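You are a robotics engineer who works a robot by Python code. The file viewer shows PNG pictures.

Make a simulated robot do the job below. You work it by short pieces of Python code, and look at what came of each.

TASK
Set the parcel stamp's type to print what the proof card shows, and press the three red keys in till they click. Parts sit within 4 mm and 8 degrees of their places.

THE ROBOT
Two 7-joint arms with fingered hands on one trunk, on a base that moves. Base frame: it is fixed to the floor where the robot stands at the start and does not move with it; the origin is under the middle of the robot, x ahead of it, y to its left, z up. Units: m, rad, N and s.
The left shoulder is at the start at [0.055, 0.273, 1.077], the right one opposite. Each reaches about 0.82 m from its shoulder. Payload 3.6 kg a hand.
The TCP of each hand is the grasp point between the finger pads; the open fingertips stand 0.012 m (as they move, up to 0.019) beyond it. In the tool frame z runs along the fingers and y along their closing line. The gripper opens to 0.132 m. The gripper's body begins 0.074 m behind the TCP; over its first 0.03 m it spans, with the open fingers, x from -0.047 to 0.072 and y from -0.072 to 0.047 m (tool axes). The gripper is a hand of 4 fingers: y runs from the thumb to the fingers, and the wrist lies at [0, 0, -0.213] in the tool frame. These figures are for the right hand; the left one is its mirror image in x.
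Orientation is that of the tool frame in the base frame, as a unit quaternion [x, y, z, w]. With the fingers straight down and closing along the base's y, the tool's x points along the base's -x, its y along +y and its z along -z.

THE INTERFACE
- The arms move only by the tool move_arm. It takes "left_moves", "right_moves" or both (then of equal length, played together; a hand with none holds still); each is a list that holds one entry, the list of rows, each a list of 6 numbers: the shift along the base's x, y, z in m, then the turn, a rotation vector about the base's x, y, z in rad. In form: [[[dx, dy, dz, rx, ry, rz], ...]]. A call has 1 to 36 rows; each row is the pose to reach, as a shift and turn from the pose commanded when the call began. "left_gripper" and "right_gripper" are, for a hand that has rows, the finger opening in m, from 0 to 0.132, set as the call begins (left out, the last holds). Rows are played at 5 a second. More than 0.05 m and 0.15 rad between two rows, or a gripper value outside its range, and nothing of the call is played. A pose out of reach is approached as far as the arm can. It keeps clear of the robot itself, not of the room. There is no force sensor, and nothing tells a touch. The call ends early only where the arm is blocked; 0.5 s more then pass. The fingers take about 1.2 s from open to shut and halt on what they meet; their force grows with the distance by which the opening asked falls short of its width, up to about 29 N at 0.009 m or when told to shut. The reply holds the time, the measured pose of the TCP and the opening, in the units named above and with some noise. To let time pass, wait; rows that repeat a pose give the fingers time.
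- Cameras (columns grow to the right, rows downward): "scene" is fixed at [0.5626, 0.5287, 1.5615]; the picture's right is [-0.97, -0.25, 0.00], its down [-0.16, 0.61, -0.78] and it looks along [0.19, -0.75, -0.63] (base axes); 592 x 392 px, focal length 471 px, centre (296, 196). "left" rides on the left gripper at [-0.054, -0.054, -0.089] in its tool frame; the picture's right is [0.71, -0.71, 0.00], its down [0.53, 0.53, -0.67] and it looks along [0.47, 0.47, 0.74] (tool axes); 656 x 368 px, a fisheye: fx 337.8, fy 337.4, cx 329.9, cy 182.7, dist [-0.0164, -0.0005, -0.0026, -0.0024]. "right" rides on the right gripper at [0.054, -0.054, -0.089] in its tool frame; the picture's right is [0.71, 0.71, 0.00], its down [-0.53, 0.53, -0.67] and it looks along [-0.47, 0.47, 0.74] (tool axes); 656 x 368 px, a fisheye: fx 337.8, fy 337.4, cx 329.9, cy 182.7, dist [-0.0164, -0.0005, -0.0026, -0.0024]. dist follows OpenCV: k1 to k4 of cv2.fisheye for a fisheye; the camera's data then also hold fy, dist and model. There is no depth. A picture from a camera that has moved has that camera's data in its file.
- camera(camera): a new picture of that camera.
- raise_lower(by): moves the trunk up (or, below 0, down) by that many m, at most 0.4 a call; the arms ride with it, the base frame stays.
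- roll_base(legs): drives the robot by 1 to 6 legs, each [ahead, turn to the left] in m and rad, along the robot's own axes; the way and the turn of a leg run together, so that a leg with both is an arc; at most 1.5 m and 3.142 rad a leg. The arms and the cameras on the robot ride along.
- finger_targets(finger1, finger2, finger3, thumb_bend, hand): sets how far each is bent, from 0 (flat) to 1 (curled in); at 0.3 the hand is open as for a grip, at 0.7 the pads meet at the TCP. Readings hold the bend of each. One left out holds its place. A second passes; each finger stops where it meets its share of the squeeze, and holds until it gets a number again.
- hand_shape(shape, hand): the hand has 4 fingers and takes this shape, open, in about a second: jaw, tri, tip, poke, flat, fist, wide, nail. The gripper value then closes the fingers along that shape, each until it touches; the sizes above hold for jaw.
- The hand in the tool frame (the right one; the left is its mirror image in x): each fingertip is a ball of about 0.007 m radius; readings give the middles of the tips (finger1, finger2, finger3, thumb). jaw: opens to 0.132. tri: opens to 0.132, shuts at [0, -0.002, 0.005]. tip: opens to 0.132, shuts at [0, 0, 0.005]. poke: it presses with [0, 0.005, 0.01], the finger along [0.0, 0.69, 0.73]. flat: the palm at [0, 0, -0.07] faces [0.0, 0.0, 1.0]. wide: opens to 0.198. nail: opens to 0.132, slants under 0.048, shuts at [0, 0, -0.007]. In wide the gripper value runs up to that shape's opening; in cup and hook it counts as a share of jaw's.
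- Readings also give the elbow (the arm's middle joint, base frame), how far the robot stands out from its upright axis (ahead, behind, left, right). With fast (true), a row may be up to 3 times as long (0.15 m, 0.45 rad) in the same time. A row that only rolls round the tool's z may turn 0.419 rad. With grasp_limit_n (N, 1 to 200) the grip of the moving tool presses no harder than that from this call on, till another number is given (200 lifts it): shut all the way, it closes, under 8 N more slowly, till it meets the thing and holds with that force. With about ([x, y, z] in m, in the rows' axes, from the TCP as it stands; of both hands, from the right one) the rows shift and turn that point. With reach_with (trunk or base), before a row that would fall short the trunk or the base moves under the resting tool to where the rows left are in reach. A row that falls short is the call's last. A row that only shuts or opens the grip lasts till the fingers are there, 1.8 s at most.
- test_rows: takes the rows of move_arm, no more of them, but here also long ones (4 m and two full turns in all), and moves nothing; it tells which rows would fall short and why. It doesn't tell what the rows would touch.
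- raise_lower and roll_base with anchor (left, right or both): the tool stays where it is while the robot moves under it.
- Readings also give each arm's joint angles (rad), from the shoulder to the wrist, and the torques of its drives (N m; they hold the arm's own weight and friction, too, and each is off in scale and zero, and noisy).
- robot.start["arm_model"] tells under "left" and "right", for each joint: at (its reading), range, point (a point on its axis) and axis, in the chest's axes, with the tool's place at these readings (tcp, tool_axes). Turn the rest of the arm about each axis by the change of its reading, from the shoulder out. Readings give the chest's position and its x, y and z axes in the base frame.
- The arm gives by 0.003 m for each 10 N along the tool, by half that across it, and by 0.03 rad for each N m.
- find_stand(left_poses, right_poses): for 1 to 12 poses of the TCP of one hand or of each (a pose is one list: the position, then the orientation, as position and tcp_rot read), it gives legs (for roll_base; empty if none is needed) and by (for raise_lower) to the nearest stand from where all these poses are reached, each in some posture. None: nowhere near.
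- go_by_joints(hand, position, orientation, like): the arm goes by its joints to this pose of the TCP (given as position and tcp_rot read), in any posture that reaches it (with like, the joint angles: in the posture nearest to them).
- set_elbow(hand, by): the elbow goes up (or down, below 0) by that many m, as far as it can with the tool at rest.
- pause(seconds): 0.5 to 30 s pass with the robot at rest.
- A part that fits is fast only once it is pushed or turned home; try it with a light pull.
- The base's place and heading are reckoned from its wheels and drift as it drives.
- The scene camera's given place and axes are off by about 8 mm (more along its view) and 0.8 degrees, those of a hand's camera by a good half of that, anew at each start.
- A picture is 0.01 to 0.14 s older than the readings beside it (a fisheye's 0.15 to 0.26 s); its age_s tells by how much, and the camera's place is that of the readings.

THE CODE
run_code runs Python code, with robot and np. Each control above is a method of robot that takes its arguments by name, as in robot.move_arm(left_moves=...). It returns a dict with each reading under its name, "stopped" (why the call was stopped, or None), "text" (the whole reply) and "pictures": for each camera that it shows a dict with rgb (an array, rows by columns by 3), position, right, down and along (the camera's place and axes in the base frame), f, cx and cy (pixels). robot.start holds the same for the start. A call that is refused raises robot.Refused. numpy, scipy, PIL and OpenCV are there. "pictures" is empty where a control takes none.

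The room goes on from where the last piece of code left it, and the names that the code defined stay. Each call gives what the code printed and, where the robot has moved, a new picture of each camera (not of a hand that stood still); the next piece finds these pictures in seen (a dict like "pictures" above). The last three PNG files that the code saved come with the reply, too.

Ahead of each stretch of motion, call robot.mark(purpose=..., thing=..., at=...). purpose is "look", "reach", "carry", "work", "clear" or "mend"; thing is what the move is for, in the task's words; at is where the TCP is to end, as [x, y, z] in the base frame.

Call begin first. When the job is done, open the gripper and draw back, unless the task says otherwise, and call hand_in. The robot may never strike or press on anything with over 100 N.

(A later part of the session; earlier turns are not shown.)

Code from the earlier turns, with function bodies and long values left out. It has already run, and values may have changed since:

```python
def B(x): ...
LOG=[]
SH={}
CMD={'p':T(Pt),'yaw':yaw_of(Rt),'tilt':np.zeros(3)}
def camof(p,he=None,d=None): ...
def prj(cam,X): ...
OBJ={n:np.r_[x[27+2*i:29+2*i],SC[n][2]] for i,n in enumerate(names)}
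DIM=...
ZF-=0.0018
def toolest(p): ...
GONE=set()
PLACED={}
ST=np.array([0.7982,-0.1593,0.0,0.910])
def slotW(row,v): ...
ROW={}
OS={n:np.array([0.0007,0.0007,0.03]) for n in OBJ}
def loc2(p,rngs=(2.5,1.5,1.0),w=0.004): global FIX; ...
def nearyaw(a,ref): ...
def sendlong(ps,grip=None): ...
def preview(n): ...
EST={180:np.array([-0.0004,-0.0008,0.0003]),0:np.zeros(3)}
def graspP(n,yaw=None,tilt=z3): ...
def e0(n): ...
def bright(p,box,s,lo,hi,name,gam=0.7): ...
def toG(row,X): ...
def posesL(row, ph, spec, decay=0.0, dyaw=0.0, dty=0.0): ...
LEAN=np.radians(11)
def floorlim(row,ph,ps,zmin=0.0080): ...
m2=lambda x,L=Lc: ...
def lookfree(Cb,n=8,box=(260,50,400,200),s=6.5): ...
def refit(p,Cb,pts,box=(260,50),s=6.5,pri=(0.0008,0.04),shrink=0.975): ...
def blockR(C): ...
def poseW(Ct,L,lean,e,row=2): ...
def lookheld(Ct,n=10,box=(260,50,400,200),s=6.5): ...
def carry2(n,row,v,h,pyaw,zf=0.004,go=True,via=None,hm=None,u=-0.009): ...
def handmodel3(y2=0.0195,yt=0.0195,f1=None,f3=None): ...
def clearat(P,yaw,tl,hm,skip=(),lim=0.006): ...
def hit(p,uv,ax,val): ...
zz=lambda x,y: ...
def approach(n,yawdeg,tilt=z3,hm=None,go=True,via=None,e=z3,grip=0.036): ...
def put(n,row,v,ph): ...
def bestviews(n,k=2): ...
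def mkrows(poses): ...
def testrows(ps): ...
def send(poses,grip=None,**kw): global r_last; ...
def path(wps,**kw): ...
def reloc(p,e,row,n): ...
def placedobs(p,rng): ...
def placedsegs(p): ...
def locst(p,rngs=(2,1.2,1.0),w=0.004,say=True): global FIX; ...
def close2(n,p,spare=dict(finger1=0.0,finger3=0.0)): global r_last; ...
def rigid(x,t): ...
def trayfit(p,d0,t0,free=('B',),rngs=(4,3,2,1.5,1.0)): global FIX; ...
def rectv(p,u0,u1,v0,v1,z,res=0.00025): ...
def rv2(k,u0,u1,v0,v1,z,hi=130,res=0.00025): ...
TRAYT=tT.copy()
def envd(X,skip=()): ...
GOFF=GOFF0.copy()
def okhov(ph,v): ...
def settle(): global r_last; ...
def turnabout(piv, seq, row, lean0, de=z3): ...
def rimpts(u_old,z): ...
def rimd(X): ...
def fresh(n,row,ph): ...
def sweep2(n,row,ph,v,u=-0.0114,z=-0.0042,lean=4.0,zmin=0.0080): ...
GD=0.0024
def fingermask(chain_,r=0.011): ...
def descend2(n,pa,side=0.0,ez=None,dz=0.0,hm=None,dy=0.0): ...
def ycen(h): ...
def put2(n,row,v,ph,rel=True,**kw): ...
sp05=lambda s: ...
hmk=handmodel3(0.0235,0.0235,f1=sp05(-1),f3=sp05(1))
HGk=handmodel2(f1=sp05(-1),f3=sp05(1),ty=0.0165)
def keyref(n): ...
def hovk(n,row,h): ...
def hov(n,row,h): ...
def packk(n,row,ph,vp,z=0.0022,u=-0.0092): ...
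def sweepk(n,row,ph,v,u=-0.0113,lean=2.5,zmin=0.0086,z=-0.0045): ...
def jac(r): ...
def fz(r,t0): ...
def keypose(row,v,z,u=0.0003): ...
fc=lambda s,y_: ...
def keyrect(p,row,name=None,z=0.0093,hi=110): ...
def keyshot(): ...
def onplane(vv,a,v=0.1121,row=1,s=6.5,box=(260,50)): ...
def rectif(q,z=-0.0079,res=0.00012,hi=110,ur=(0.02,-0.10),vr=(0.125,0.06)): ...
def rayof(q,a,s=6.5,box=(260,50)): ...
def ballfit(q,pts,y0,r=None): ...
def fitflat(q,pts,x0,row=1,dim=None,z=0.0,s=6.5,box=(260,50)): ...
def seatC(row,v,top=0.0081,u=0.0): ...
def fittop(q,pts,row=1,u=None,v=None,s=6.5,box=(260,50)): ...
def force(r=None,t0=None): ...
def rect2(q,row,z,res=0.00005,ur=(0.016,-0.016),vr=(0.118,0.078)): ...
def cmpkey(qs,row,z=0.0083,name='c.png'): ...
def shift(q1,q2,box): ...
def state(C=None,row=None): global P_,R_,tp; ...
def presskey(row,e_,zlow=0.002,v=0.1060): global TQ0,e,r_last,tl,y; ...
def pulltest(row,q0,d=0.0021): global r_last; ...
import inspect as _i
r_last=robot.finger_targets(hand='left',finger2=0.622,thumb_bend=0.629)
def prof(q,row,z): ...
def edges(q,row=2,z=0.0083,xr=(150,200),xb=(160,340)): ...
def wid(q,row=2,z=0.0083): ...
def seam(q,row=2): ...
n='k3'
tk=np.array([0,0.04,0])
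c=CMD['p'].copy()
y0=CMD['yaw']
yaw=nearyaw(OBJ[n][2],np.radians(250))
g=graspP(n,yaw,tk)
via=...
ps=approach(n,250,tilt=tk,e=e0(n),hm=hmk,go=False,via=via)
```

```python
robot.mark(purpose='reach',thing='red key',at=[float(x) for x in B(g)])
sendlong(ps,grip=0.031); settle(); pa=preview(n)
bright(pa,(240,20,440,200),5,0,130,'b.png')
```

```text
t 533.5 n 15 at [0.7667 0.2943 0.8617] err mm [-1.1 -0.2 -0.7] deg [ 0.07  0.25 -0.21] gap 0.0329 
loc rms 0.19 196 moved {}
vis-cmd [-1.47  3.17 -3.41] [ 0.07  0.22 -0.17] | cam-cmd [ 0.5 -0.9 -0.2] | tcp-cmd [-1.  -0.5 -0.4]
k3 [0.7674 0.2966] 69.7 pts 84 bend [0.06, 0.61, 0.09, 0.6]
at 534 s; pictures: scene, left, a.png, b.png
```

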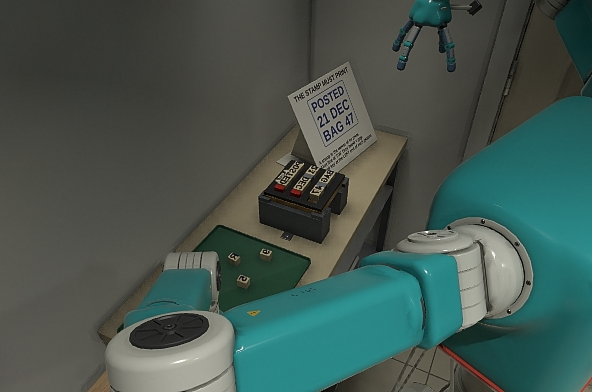

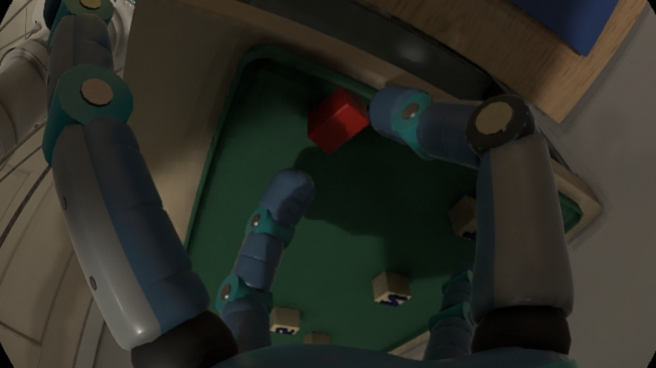

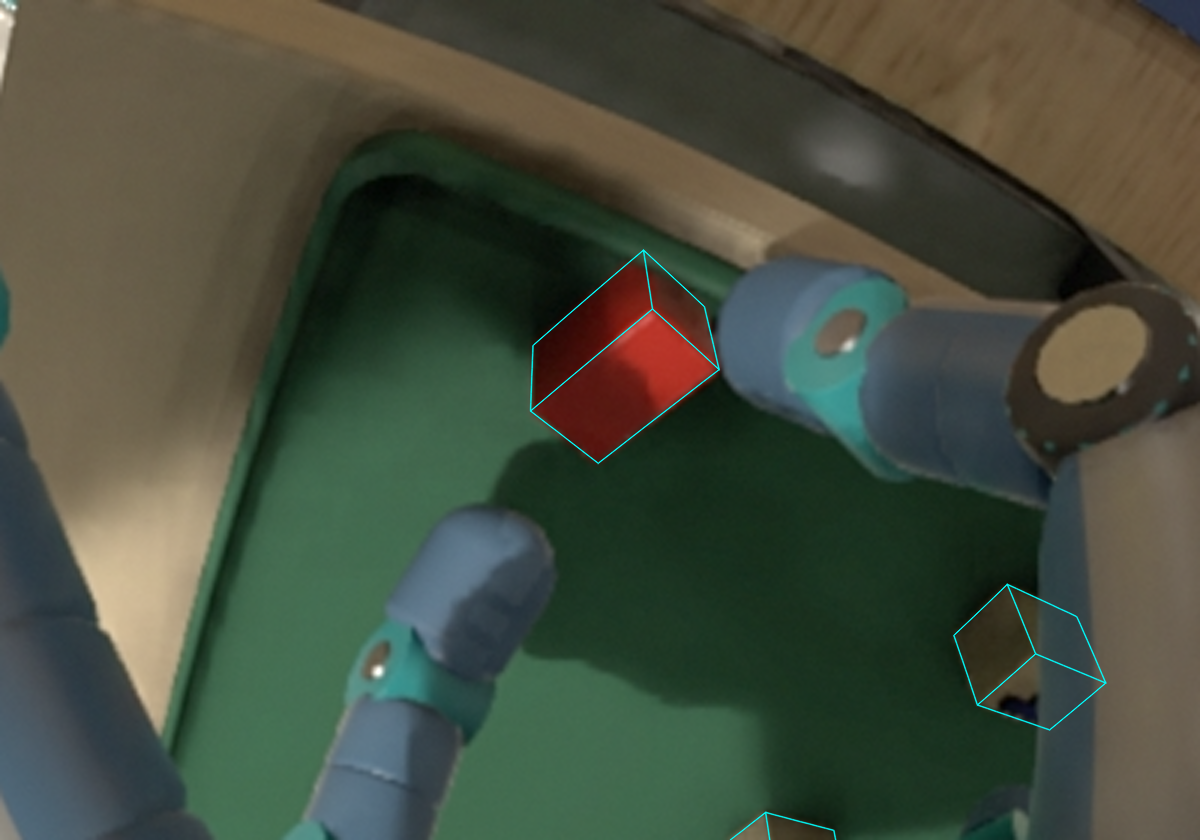

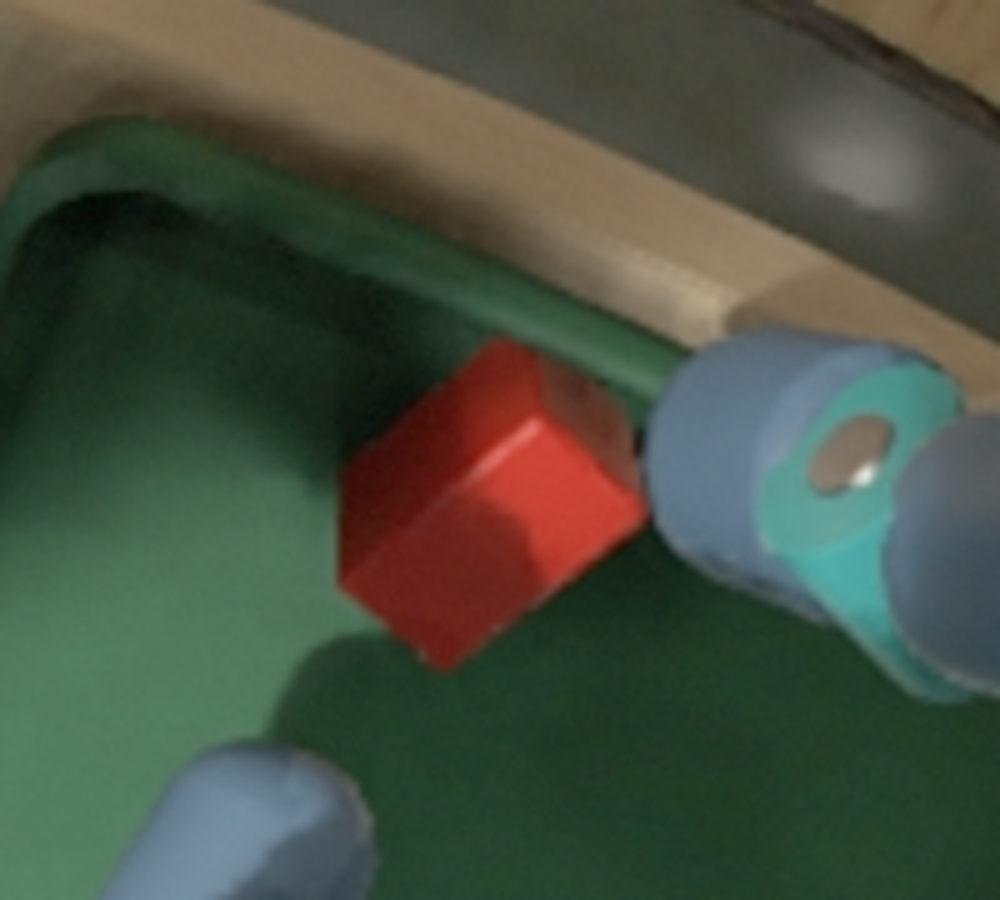

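```python
cam=camof(pa); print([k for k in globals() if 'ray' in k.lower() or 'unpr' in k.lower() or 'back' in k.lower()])
from scipy.optimize import least_squares
def onz(px,z,cam=cam,x0=(0.767,0.3)):
    return np.r_[least_squares(lambda x:prj(cam,np.array([[x[0],x[1],z]]))[0]-px,x0).x,z]
b2px=lambda x,y_:np.array([240+x/5-0.5,20+y_/5-0.5])
for nm,pts in dict(inner=[(350,278),(450,312),(530,352),(620,400)],outer=[(300,178),(450,243),(550,290),(680,348)]).items():
    for z in (0.8285,0.831): print(nm,z,[np.round(onz(b2px(*q_),z)[:2],4).tolist() for q_ in pts])
x=OBJ[n]; ax=np.array([np.cos(x[2]),np.sin(x[2]),0]); print('far face centre',x[:2]+ax[:2]*0.011, 'TRAYT',TRAYT,'GD',GD,'GOFF',GOFF)
us=np.arange(0.73,0.82,0.002); vs=np.arange(0.29,0.33,0.0005)
for u_ in (0.75,0.772,0.79):
    d=rimd(np.array([[u_,v_,0.83] for v_ in vs])); print(u_,vs[d<=0][[0,-1]])
print(r_last['left_fingertips']); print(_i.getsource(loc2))
```

```text
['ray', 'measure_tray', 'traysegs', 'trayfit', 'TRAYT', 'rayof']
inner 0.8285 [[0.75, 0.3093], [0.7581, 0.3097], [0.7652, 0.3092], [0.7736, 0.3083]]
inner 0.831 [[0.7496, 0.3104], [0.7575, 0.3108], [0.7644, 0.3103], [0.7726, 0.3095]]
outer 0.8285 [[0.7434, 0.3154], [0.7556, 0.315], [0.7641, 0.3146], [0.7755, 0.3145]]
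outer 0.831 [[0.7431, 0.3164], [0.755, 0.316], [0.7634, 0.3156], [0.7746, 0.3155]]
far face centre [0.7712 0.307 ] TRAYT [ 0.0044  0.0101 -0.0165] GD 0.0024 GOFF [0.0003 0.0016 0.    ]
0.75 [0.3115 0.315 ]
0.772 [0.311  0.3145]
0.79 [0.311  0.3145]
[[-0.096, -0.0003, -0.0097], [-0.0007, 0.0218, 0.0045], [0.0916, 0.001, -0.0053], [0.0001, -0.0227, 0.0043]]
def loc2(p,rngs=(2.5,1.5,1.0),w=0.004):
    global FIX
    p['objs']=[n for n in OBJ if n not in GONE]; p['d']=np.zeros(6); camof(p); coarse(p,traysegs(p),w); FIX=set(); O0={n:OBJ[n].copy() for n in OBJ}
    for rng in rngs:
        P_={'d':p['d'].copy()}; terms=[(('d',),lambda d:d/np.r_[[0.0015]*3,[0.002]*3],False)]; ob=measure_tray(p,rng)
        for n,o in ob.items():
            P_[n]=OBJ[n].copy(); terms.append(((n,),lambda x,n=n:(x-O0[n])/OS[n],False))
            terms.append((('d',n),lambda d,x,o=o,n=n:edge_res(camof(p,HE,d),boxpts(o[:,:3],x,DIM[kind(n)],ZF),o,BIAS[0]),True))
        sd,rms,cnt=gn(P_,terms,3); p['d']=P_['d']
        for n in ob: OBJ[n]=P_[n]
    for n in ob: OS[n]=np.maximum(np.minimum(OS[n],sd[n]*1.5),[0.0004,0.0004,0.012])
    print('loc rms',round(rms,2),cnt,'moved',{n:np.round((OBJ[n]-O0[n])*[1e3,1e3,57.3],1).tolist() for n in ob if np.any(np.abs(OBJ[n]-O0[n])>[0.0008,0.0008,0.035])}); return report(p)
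at 534 s; pictures: none, as the robot has not moved
```

```python
pd=descend2(n,pa,ez=-0.003,hm=hmk,dz=0.0045,dy=0.0016)
settle(); pd=preview(n); bright(pd,(240,20,440,200),5,0,130,'b.png')
P_,R_=toolest(pd); tp=np.array(r_last['left_fingertips']); print(np.round(tp@R_.T+P_,4)); print('key in tool',np.round(R_.T@(np.r_[OBJ[n][:2],ZF+0.016]-P_)*1e3,1)); TQa=np.array(r_last['left_joint torques'])
```

```text
rows 5 near: {}
t 535.2 n 5 at [0.7701 0.2909 0.8464] err mm [ 1.3 -2.5 -1.5] deg [ 0.07  0.25 -0.08] gap 0.0329 
tq [ 6.7  7.1  4.6 -0.6]
loc rms 0.22 167 moved {}
vis-cmd [-0.85  2.37 -2.74] [-0.    0.18  0.03] | cam-cmd [ 0.8 -2.4 -0.2] | tcp-cmd [ 1.3 -2.5 -1.5]
k3 [0.7675 0.2966] 69.5 pts 88 bend [0.06, 0.61, 0.09, 0.6]
to go tool [-1.38 -2.23  4.71] yaw -0.26
loc rms 0.2 168 moved {}
vis-cmd [-0.26  2.03 -3.38] [0.04 0.19 0.04] | cam-cmd [ 0.7 -2.4 -0.2] | tcp-cmd [ 1.2 -2.5 -1.5]
k3 [0.7676 0.2965] 69.4 pts 92 bend [0.06, 0.61, 0.09, 0.6]
[[0.6783 0.329  0.8507]
 [0.7605 0.2751 0.84  ]
 [0.8539 0.2629 0.8532]
 [0.7766 0.3166 0.8402]]
key in tool [-1.5 -0.7  6.6]
at 536 s; pictures: scene, left, a.png, b.png
```

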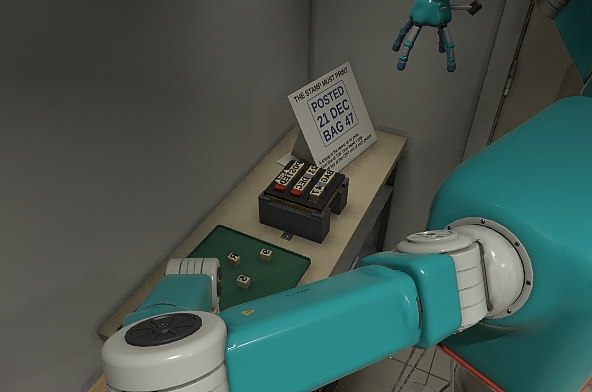

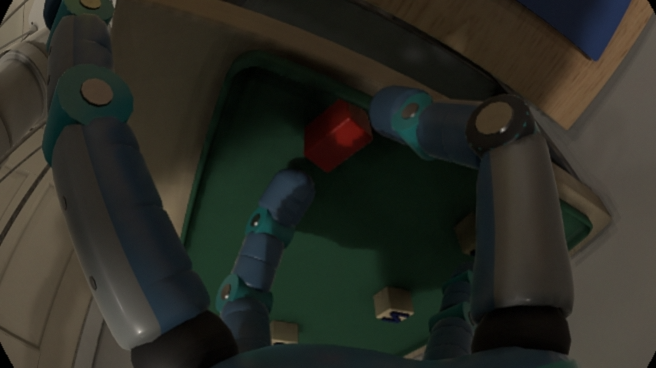

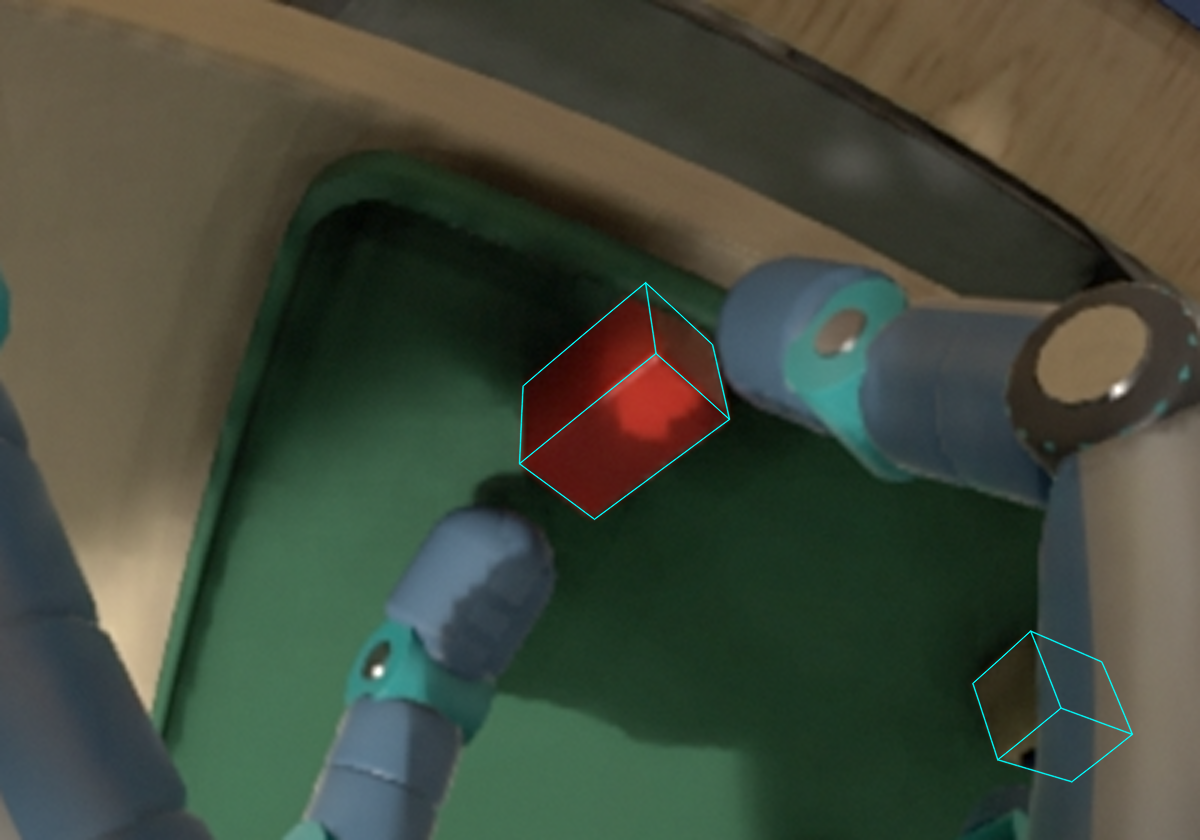

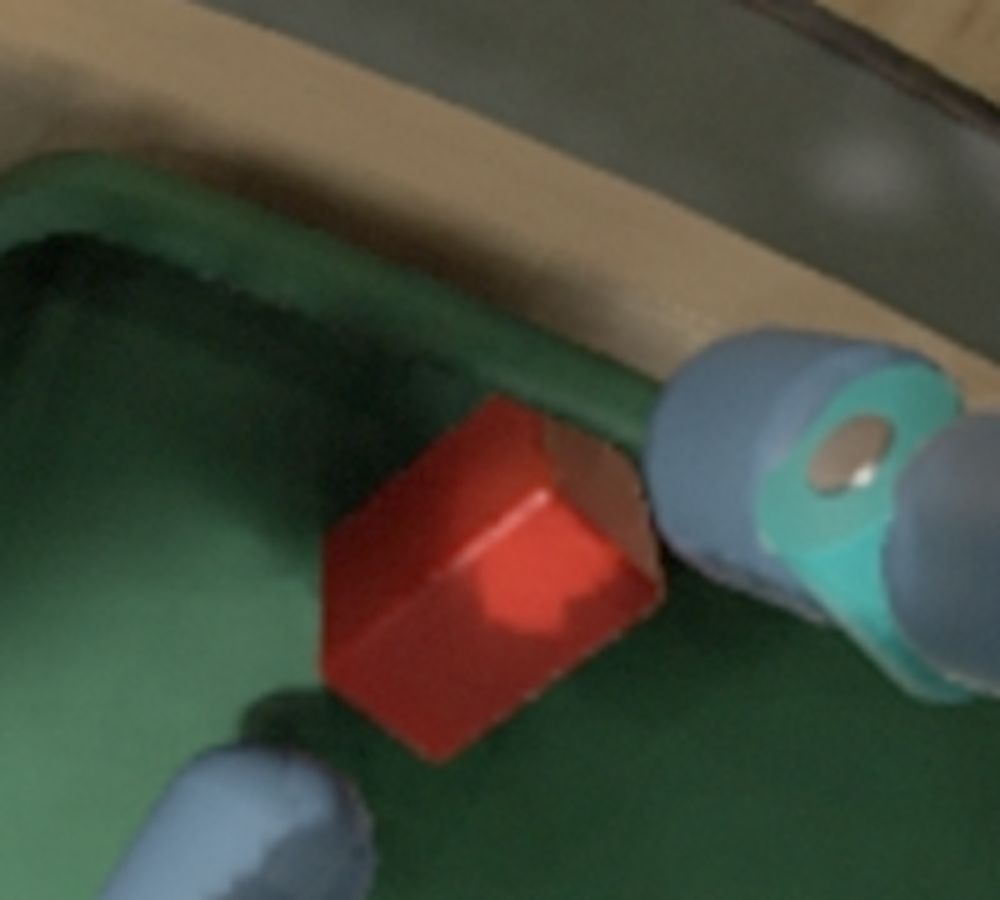

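```python
c=CMD['p'].copy(); y=CMD['yaw']; tl=CMD['tilt'].copy(); ex=R_[:,0]*[1,1,0]; ey=R_[:,1]*[1,1,0]; ex/=np.linalg.norm(ex); ey/=np.linalg.norm(ey)
sp=[(-0.0014,0.001,0),(-0.0016,0.0045,-0.0003),(-0.0016,0.0085,-0.0006),(-0.0016,0.0115,-0.0018),(-0.0016,0.0122,-0.0034)]
robot.mark(purpose='reach',thing='red key',at=[float(x) for x in B(c+ex*-0.0016+ey*0.0122+[0,0,-0.0065])])
send([(c+ex*a+ey*b+[0,0,z],y,tl) for a,b,z in sp],grip=0.027); settle(); print(force(t0=TQa))
OBJ[n][:2]+=ey[:2]*0.0105; OS[n]=np.array([0.003,0.003,0.1])
pd=preview(n); bright(pd,(240,20,440,200),5,0,130,'b.png')
P_,R_=toolest(pd); tp=np.array(r_last['left_fingertips']); print(np.round(tp@R_.T+P_,4)); print('key in tool',np.round(R_.T@(np.r_[OBJ[n][:2],ZF+0.016]-P_)*1e3,1))
```

```text
t 537.2 n 5 at [0.7637 0.2821 0.8439] err mm [ 0.6 -0.4 -0.6] deg [ 0.07  0.25 -0.08] gap 0.0263 
[ 1.  -0.9 -1.4]
loc rms 0.2 154 moved {'k3': [0.3, -0.8, -1.5]}
vis-cmd [-0.07  2.15 -3.42] [ 0.05  0.26 -0.06] | cam-cmd [ 2.9 -2.1 -1.2] | tcp-cmd [ 0.6 -0.3 -0.6]
k3 [0.7643 0.2858] 67.9 pts 89 bend [0.07, 0.61, 0.05, 0.62]
[[0.6743 0.3171 0.8443]
 [0.7552 0.265  0.8354]
 [0.8521 0.2516 0.855 ]
 [0.7705 0.3034 0.8365]]
key in tool [ 0.7 -1.6  3.3]
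at 538 s; pictures: scene, left, a.png, b.png
```

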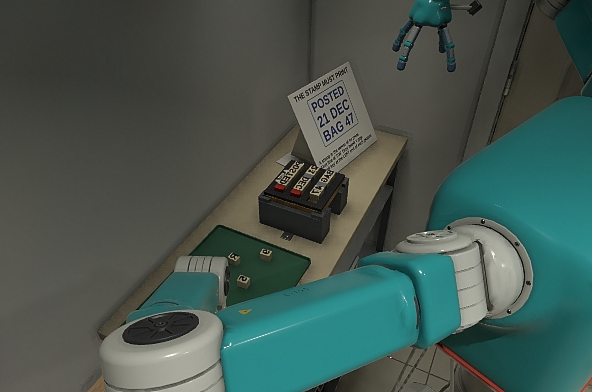

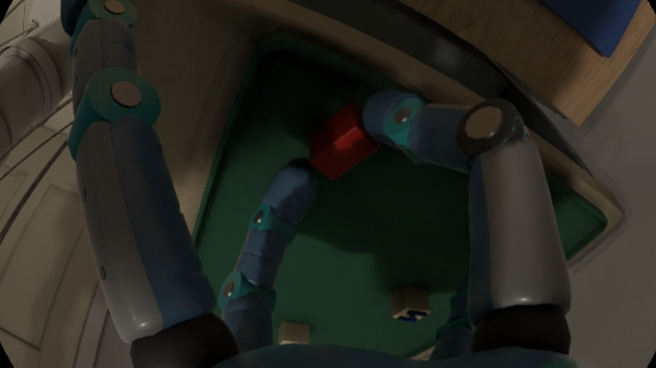

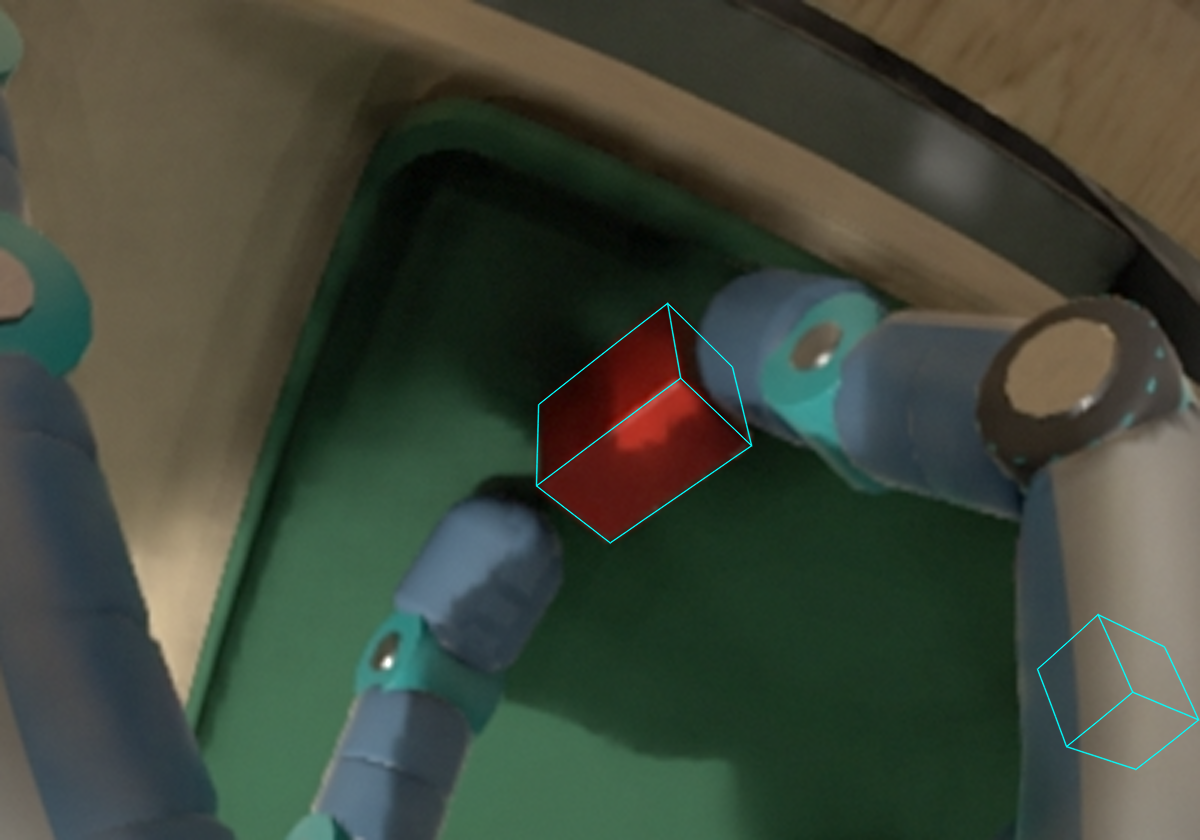

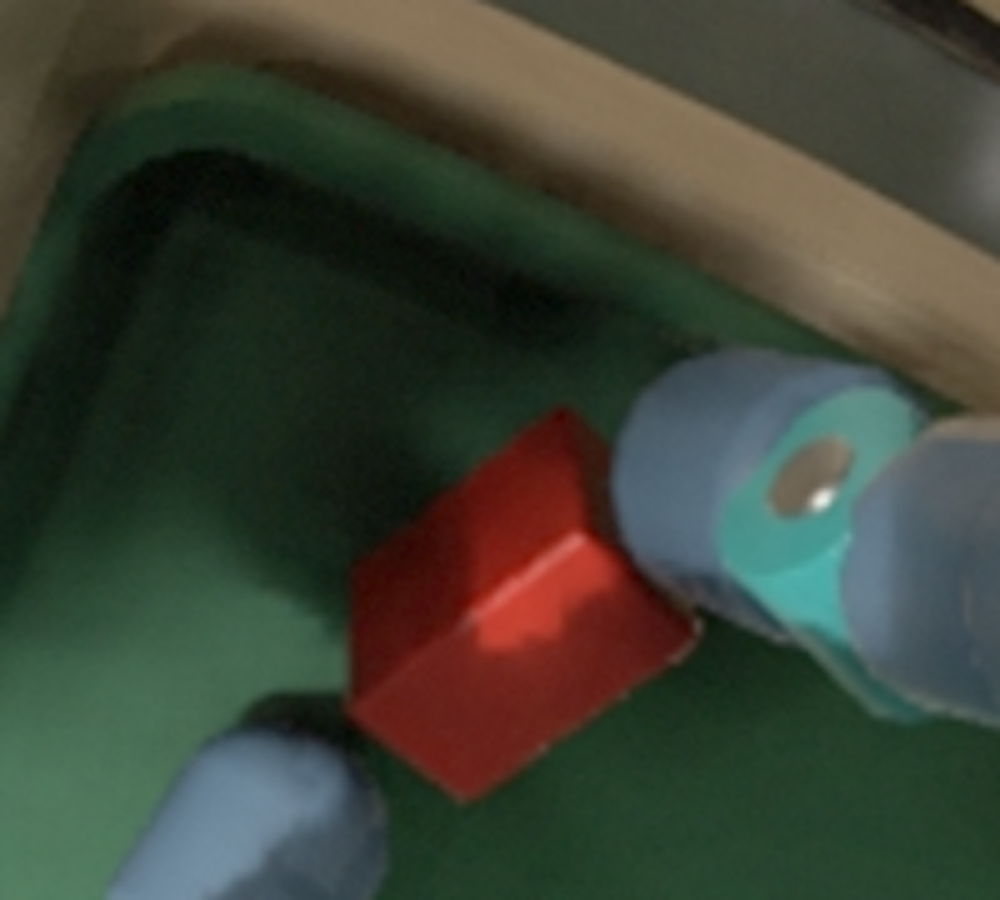

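```python
r_last=robot.finger_targets(hand='left',finger2=0.654,thumb_bend=0.658,finger1=0.0,finger3=0.0); print(r_last['left_fingertips'],force(t0=TQa))
OBJ[n][:2]+=ey[:2]*0.0025
h=keyref(n); ROWK=3; Cs=seatC(3,0.1057,top=0.0083,u=-0.0003)
print(EST,LEAN); ps=carry2(n,3,0.1100,h,180,zf=0.0045,hm=HGk,go=False)
for p_,y_,t_ in ps: print(np.round(p_,4),round(np.degrees(y_),1),np.round(t_,3))
```

```text
[[-0.099, 0.0, -0.0133], [0.0, 0.0157, 0.0043], [0.0981, 0.0005, -0.012], [0.0006, -0.0156, 0.0054]] [-0.2  0.6  0.9]
loc rms 0.17 128 moved {'k3': [0.8, -1.4, 1.0]}
vis-cmd [ 0.99  0.62 -4.11] [ 0.05  0.23 -0.02] | cam-cmd [ 2.9 -2.1 -1.1] | tcp-cmd [ 0.7 -0.3 -0.5]
key in hand [0.37 0.87 2.59] [ 0.02 -2.05  0.84] pts 69
{180: array([-0.0004, -0.0011, -0.0002]), 0: array([-0.0016, -0.0022,  0.001 ])} 0.19198621771937624
rows 17 near: {'stamp': ('held', 16, 4.7), '@7': ('held', 16, 4.3)}
[0.7631 0.2825 0.8482] 249.7 [0.   0.04 0.  ]
[0.763  0.2804 0.8677] 249.3 [0.001 0.04  0.   ]
[0.7627 0.2519 0.884 ] 243.8 [0.016 0.04  0.   ]
[0.7623 0.2178 0.8952] 237.3 [0.034 0.04  0.   ]
[0.7619 0.1837 0.9063] 230.8 [0.052 0.04  0.   ]
[0.7616 0.1496 0.9175] 224.2 [0.07 0.04 0.  ]
[0.7612 0.1155 0.9286] 217.7 [0.088 0.04  0.   ]
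[0.7608 0.0814 0.9398] 211.1 [0.106 0.04  0.   ]
[0.7604 0.0473 0.9509] 204.6 [0.124 0.04  0.   ]
[0.76   0.0121 0.9573] 198.0 [0.142 0.04  0.   ]
[ 0.7595 -0.0236  0.9608] 191.5 [0.16 0.04 0.  ]
[ 0.7591 -0.0574  0.9641] 185.3 [0.177 0.04  0.   ]
[ 0.7588 -0.0853  0.9643] 180.7 [0.189 0.04  0.   ]
[ 0.7587 -0.0991  0.9512] 179.8 [0.192 0.04  0.   ]
[ 0.7587 -0.1024  0.9408] 179.8 [0.192 0.04  0.   ]
[ 0.7587 -0.1033  0.937 ] 179.8 [0.192 0.04  0.   ]
[ 0.7587 -0.1033  0.9367] 179.8 [0.192 0.04  0.   ]
at 539 s; pictures: scene, left, b.png
```

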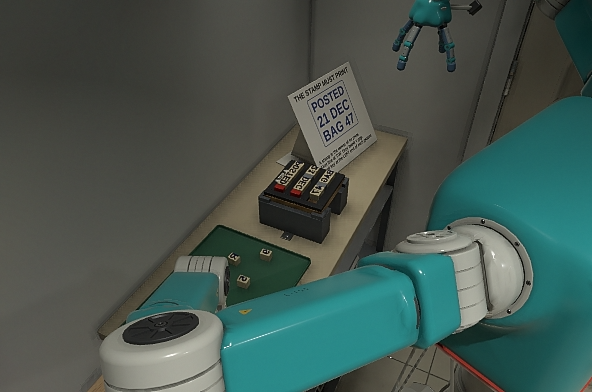

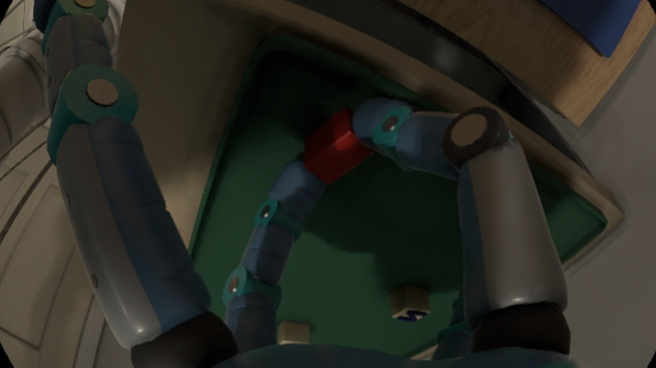

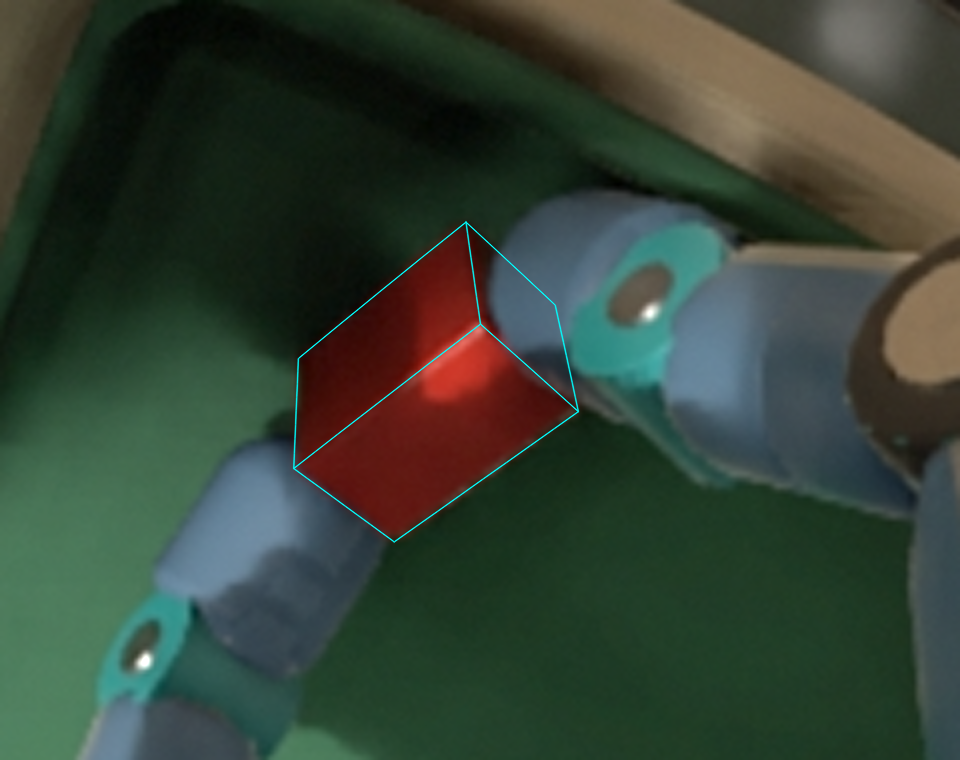

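```python
for m_,dv in (('C',0.0009),('Ea',0.0009),('Da',0.0009),('b2',0.0009),('1',0.0009)):
    PLACED[m_]=slotW(2,toG(2,np.r_[PLACED[m_][:2],ST[3]])[1]+dv)
PLACED['k2']=slotW(2,0.1058)
ph=fresh(n,3,carry2(n,3,0.1100,h,180,zf=0.0045,hm=HGk)); print(ph['L'],ph['yw'],ph['ax'])
```

```text
rows 17 near: {'stamp': ('held', 16, 4.7), '@7': ('held', 16, 4.3)}
t 542.6 n 17 at [ 0.7592 -0.1058  0.9361] err mm [ 0.5 -2.5 -0.6] deg [-0.21 -0.02  0.09] gap 0.0879 
in hand mm [0.98 1.35 3.59] deg [-0.19 -2.56  0.79] sd [0.28 0.29 0.44 0.86 0.54 0.5 ] rms 0.21 61
loc rms 0.22 473 sd [0.06 0.07 0.08] vis-cmd [-0.17 -1.27  0.57] [-0.08 -0.28 -0.08] | cam-cmd [-0.8 -2.7  0.5] | tcp-cmd [ 0.5 -2.5 -0.6]
foot u,v,z mm [  1.45 108.57   5.57] yaw -0.65 lean u,v [-11.03  -0.19]
t [2.8 1.8] near edge [ -8.64 110.03   5.59] far edge [ 12.94 109.78   9.82] tips u,z [-15.   15.9  15.3  22.8] tq [14.9  5.6  6.1 -0.5 -0.2]
  4 u,v,z [-0.44 71.69 -9.14] yaw 0.6 sd [0.35 0.79 0.97] rms 0.27 25
  7 u,v,z [ 0.08 88.57 -7.51] yaw 0.2 sd [0.41 0.93 1.15] rms 0.11 12
[-0.0086  0.11    0.0056] -0.011380523189359337 [-0.1925 -0.0033  0.9813]
at 543 s; pictures: scene, left, a.png
```

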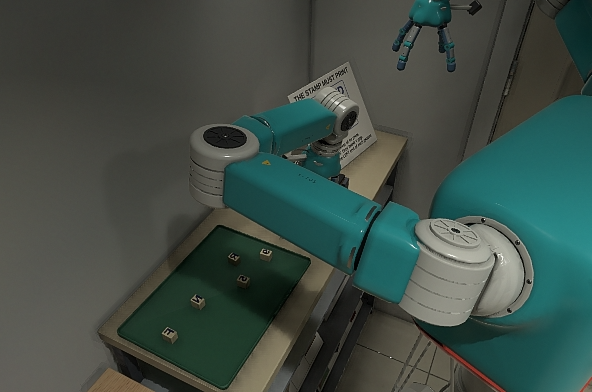

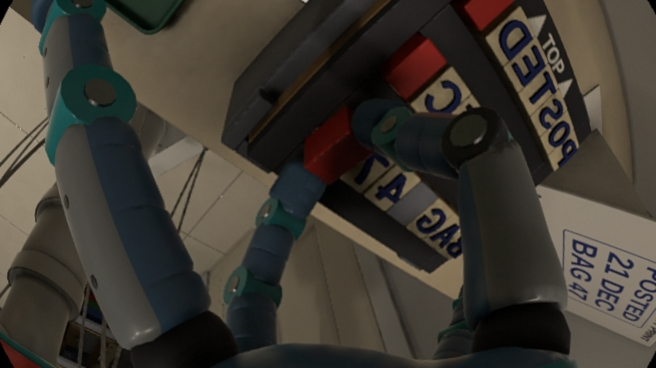

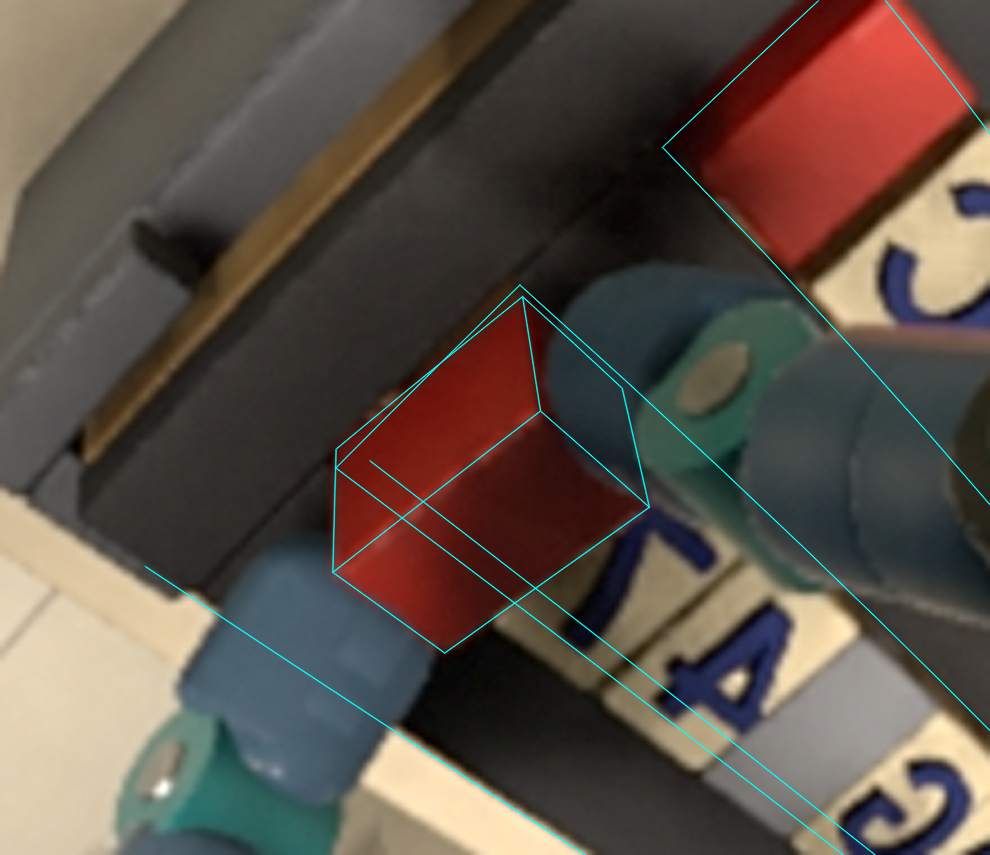

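```python
ph=packk(n,3,ph,0.1042,z=0.0024,u=-0.0092); settle(); ph=hov(n,3,ph['h'])
```

```text
t 543.7 n 4 at [ 0.7574 -0.1116  0.9329] err mm [-0.7 -2.5 -0.6] deg [-0.28  0.15  0.13] gap 0.0879 
in hand mm [0.91 1.3  3.4 ] deg [ 0.58 -2.94  0.88] sd [0.31 0.31 0.47 0.82 0.61 0.48] rms 0.2 64
loc rms 0.2 466 sd [0.05 0.07 0.07] vis-cmd [ 1.7  -0.73  0.37] [-0.09 -0.24 -0.07] | cam-cmd [-0.1 -2.8  0.7] | tcp-cmd [-0.7 -2.5 -0.6]
foot u,v,z mm [  2.98 103.53   2.41] yaw -0.2 lean u,v [-11.74  -0.66]
t [2.6 1.7] near edge [ -7.14 104.83   2.13] far edge [ 14.39 104.75   6.64] tips u,z [-13.7  12.5  16.7  19.4] tq [15.4  4.7  6.4 -0.1 -0.2]
  4 u,v,z [-0.47 71.51 -9.04] yaw 1.1 sd [0.23 0.53 0.63] rms 0.28 29
in hand mm [1.05 1.45 3.7 ] deg [ 1.28 -5.42  0.05] sd [0.26 0.27 0.42 0.8  0.58 0.48] rms 0.17 64
loc rms 0.21 453 sd [0.06 0.07 0.07] vis-cmd [ 0.48 -1.5   0.57] [-0.11 -0.21 -0.08] | cam-cmd [-0.4 -3.   0.9] | tcp-cmd [-0.9 -2.5 -0.4]
foot u,v,z mm [  1.84 103.29   2.36] yaw 0.62 lean u,v [-12.34  -3.13]
t [2.9 1.9] near edge [ -8.18 104.59   2.23] far edge [ 13.3  104.82   6.99] tips u,z [-14.9  12.7  15.5  19.6] tq [15.4  5.2  6.2 -0.3 -0.2]
  4 u,v,z [-0.   73.88 -6.98] yaw 0.2 sd [0.35 0.83 0.95] rms 0.11 21
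at 544 s; pictures: scene, left, a.png
```

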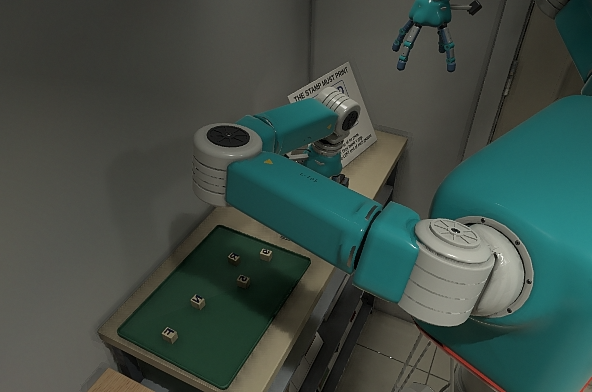

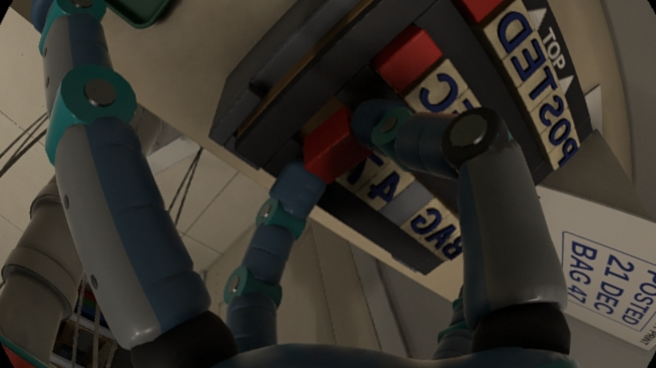

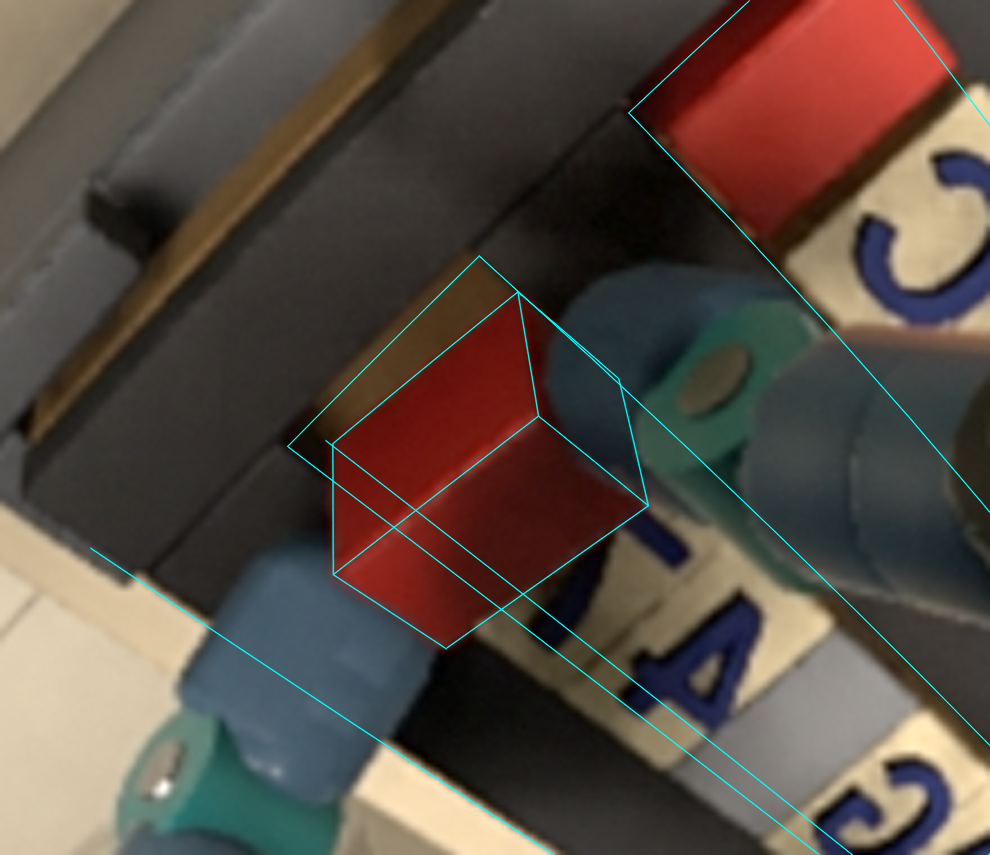

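```python
send(floorlim(3,ph,posesL(3,ph,[(-0.0091,0.1049,0.0007,-0.01),(-0.0089,0.1050,-0.0016,-0.025),(-0.009,0.1050,-0.002,-0.035)],0.0,-ph['yw']*0.5,0.04),0.0086)); settle(); ph=hov(n,3,ph['h'])
```

```text
t 545.3 n 3 at [ 0.7573 -0.1094  0.9274] err mm [-0.7 -1.4 -1.6] deg [-0.02  0.14  0.07] gap 0.0879 
in hand mm [1.28 1.65 3.94] deg [ 0.91 -3.87  0.39] sd [0.36 0.36 0.55 0.93 0.75 0.57] rms 0.16 60
loc rms 0.22 464 sd [0.05 0.07 0.07] vis-cmd [ 0.74 -0.53  0.58] [0.17 0.03 0.1 ] | cam-cmd [ 1.8 -0.9  0.1] | tcp-cmd [-0.  -0.8 -1.2]
foot u,v,z mm [  0.92 103.96  -2.44] yaw 0.3 lean u,v [-9.82  0.47]
t [3.2 2.3] near edge [ -9.   105.59  -1.83] far edge [ 12.68 105.71   1.94] tips u,z [-15.1   8.8  15.5  14.5] tq [15.4  4.8  6.2 -0.2 -0.2]
  4 u,v,z [-0.41 73.07 -8.09] yaw 0.0 sd [0.21 0.52 0.5 ] rms 0.27 26
  7 u,v,z [-0.25 90.06 -7.19] yaw 0.4 sd [0.45 0.95 1.02] rms 0.15 12
at 546 s; pictures: scene, left, a.png
```

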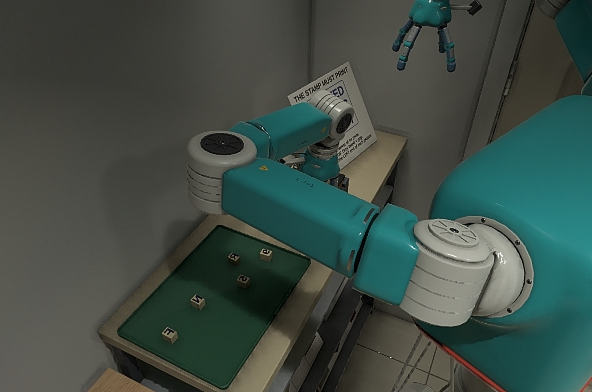

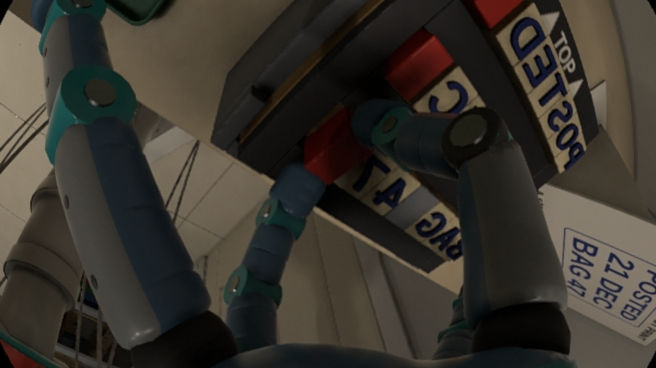

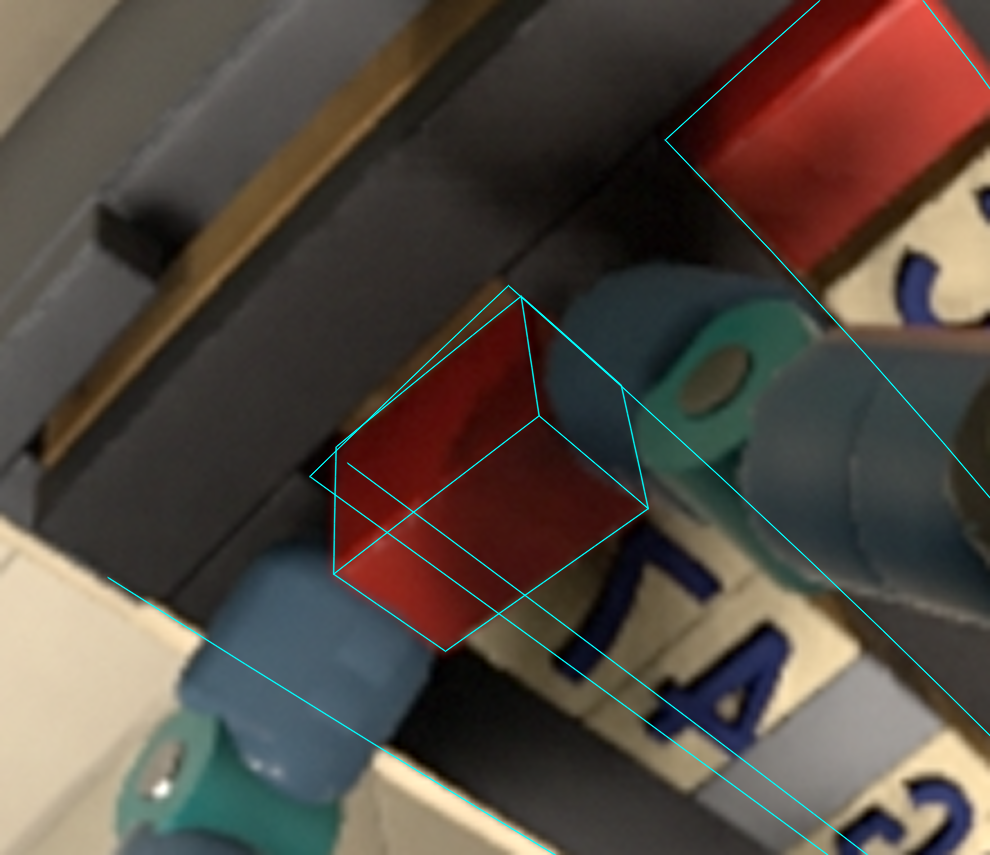

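```python
ph=sweepk(n,3,ph,0.1052,u=-0.0111,lean=2.5,zmin=0.0086,z=-0.0044); print(force(t0=np.array(SH[list(SH)[-2]]['read']['left_joint torques'])))
```

```text
t 547.4 n 6 at [ 0.7585 -0.1084  0.9267] err mm [ 0.   0.1 -0.2] deg [-0.16  0.17 -0.08] gap 0.0858 
in hand mm [1.11 0.84 3.07] deg [ 0.16 -5.97 -0.12] sd [0.28 0.31 0.46 0.85 0.52 0.5 ] rms 0.28 58
loc rms 0.2 475 sd [0.05 0.08 0.06] vis-cmd [ 0.84  0.6  -0.03] [-0.11 -0.07 -0.15] | cam-cmd [ 0.8 -1.2  0.6] | tcp-cmd [-0.1  0.1 -0.3]
foot u,v,z mm [ -0.46 105.33  -4.36] yaw 0.1 lean u,v [-1.84 -1.28]
t [2.3 1.3] near edge [-10.63 106.43  -3.26] far edge [ 11.36 106.47  -2.55] tips u,z [-15.5   8.   16.    9.7] tq [15.9  5.5  5.9  0.3 -0. ]
  4 u,v,z [-0.22 73.67 -7.59] yaw -0.2 sd [0.2  0.41 0.37] rms 0.23 37
  7 u,v,z [-0.13 89.64 -7.18] yaw -0.3 sd [0.5  0.86 0.81] rms 0.12 15
face -10.74 IN
[ 0.5 -2.1 -1.7]
at 548 s; pictures: scene, left, a.png
```

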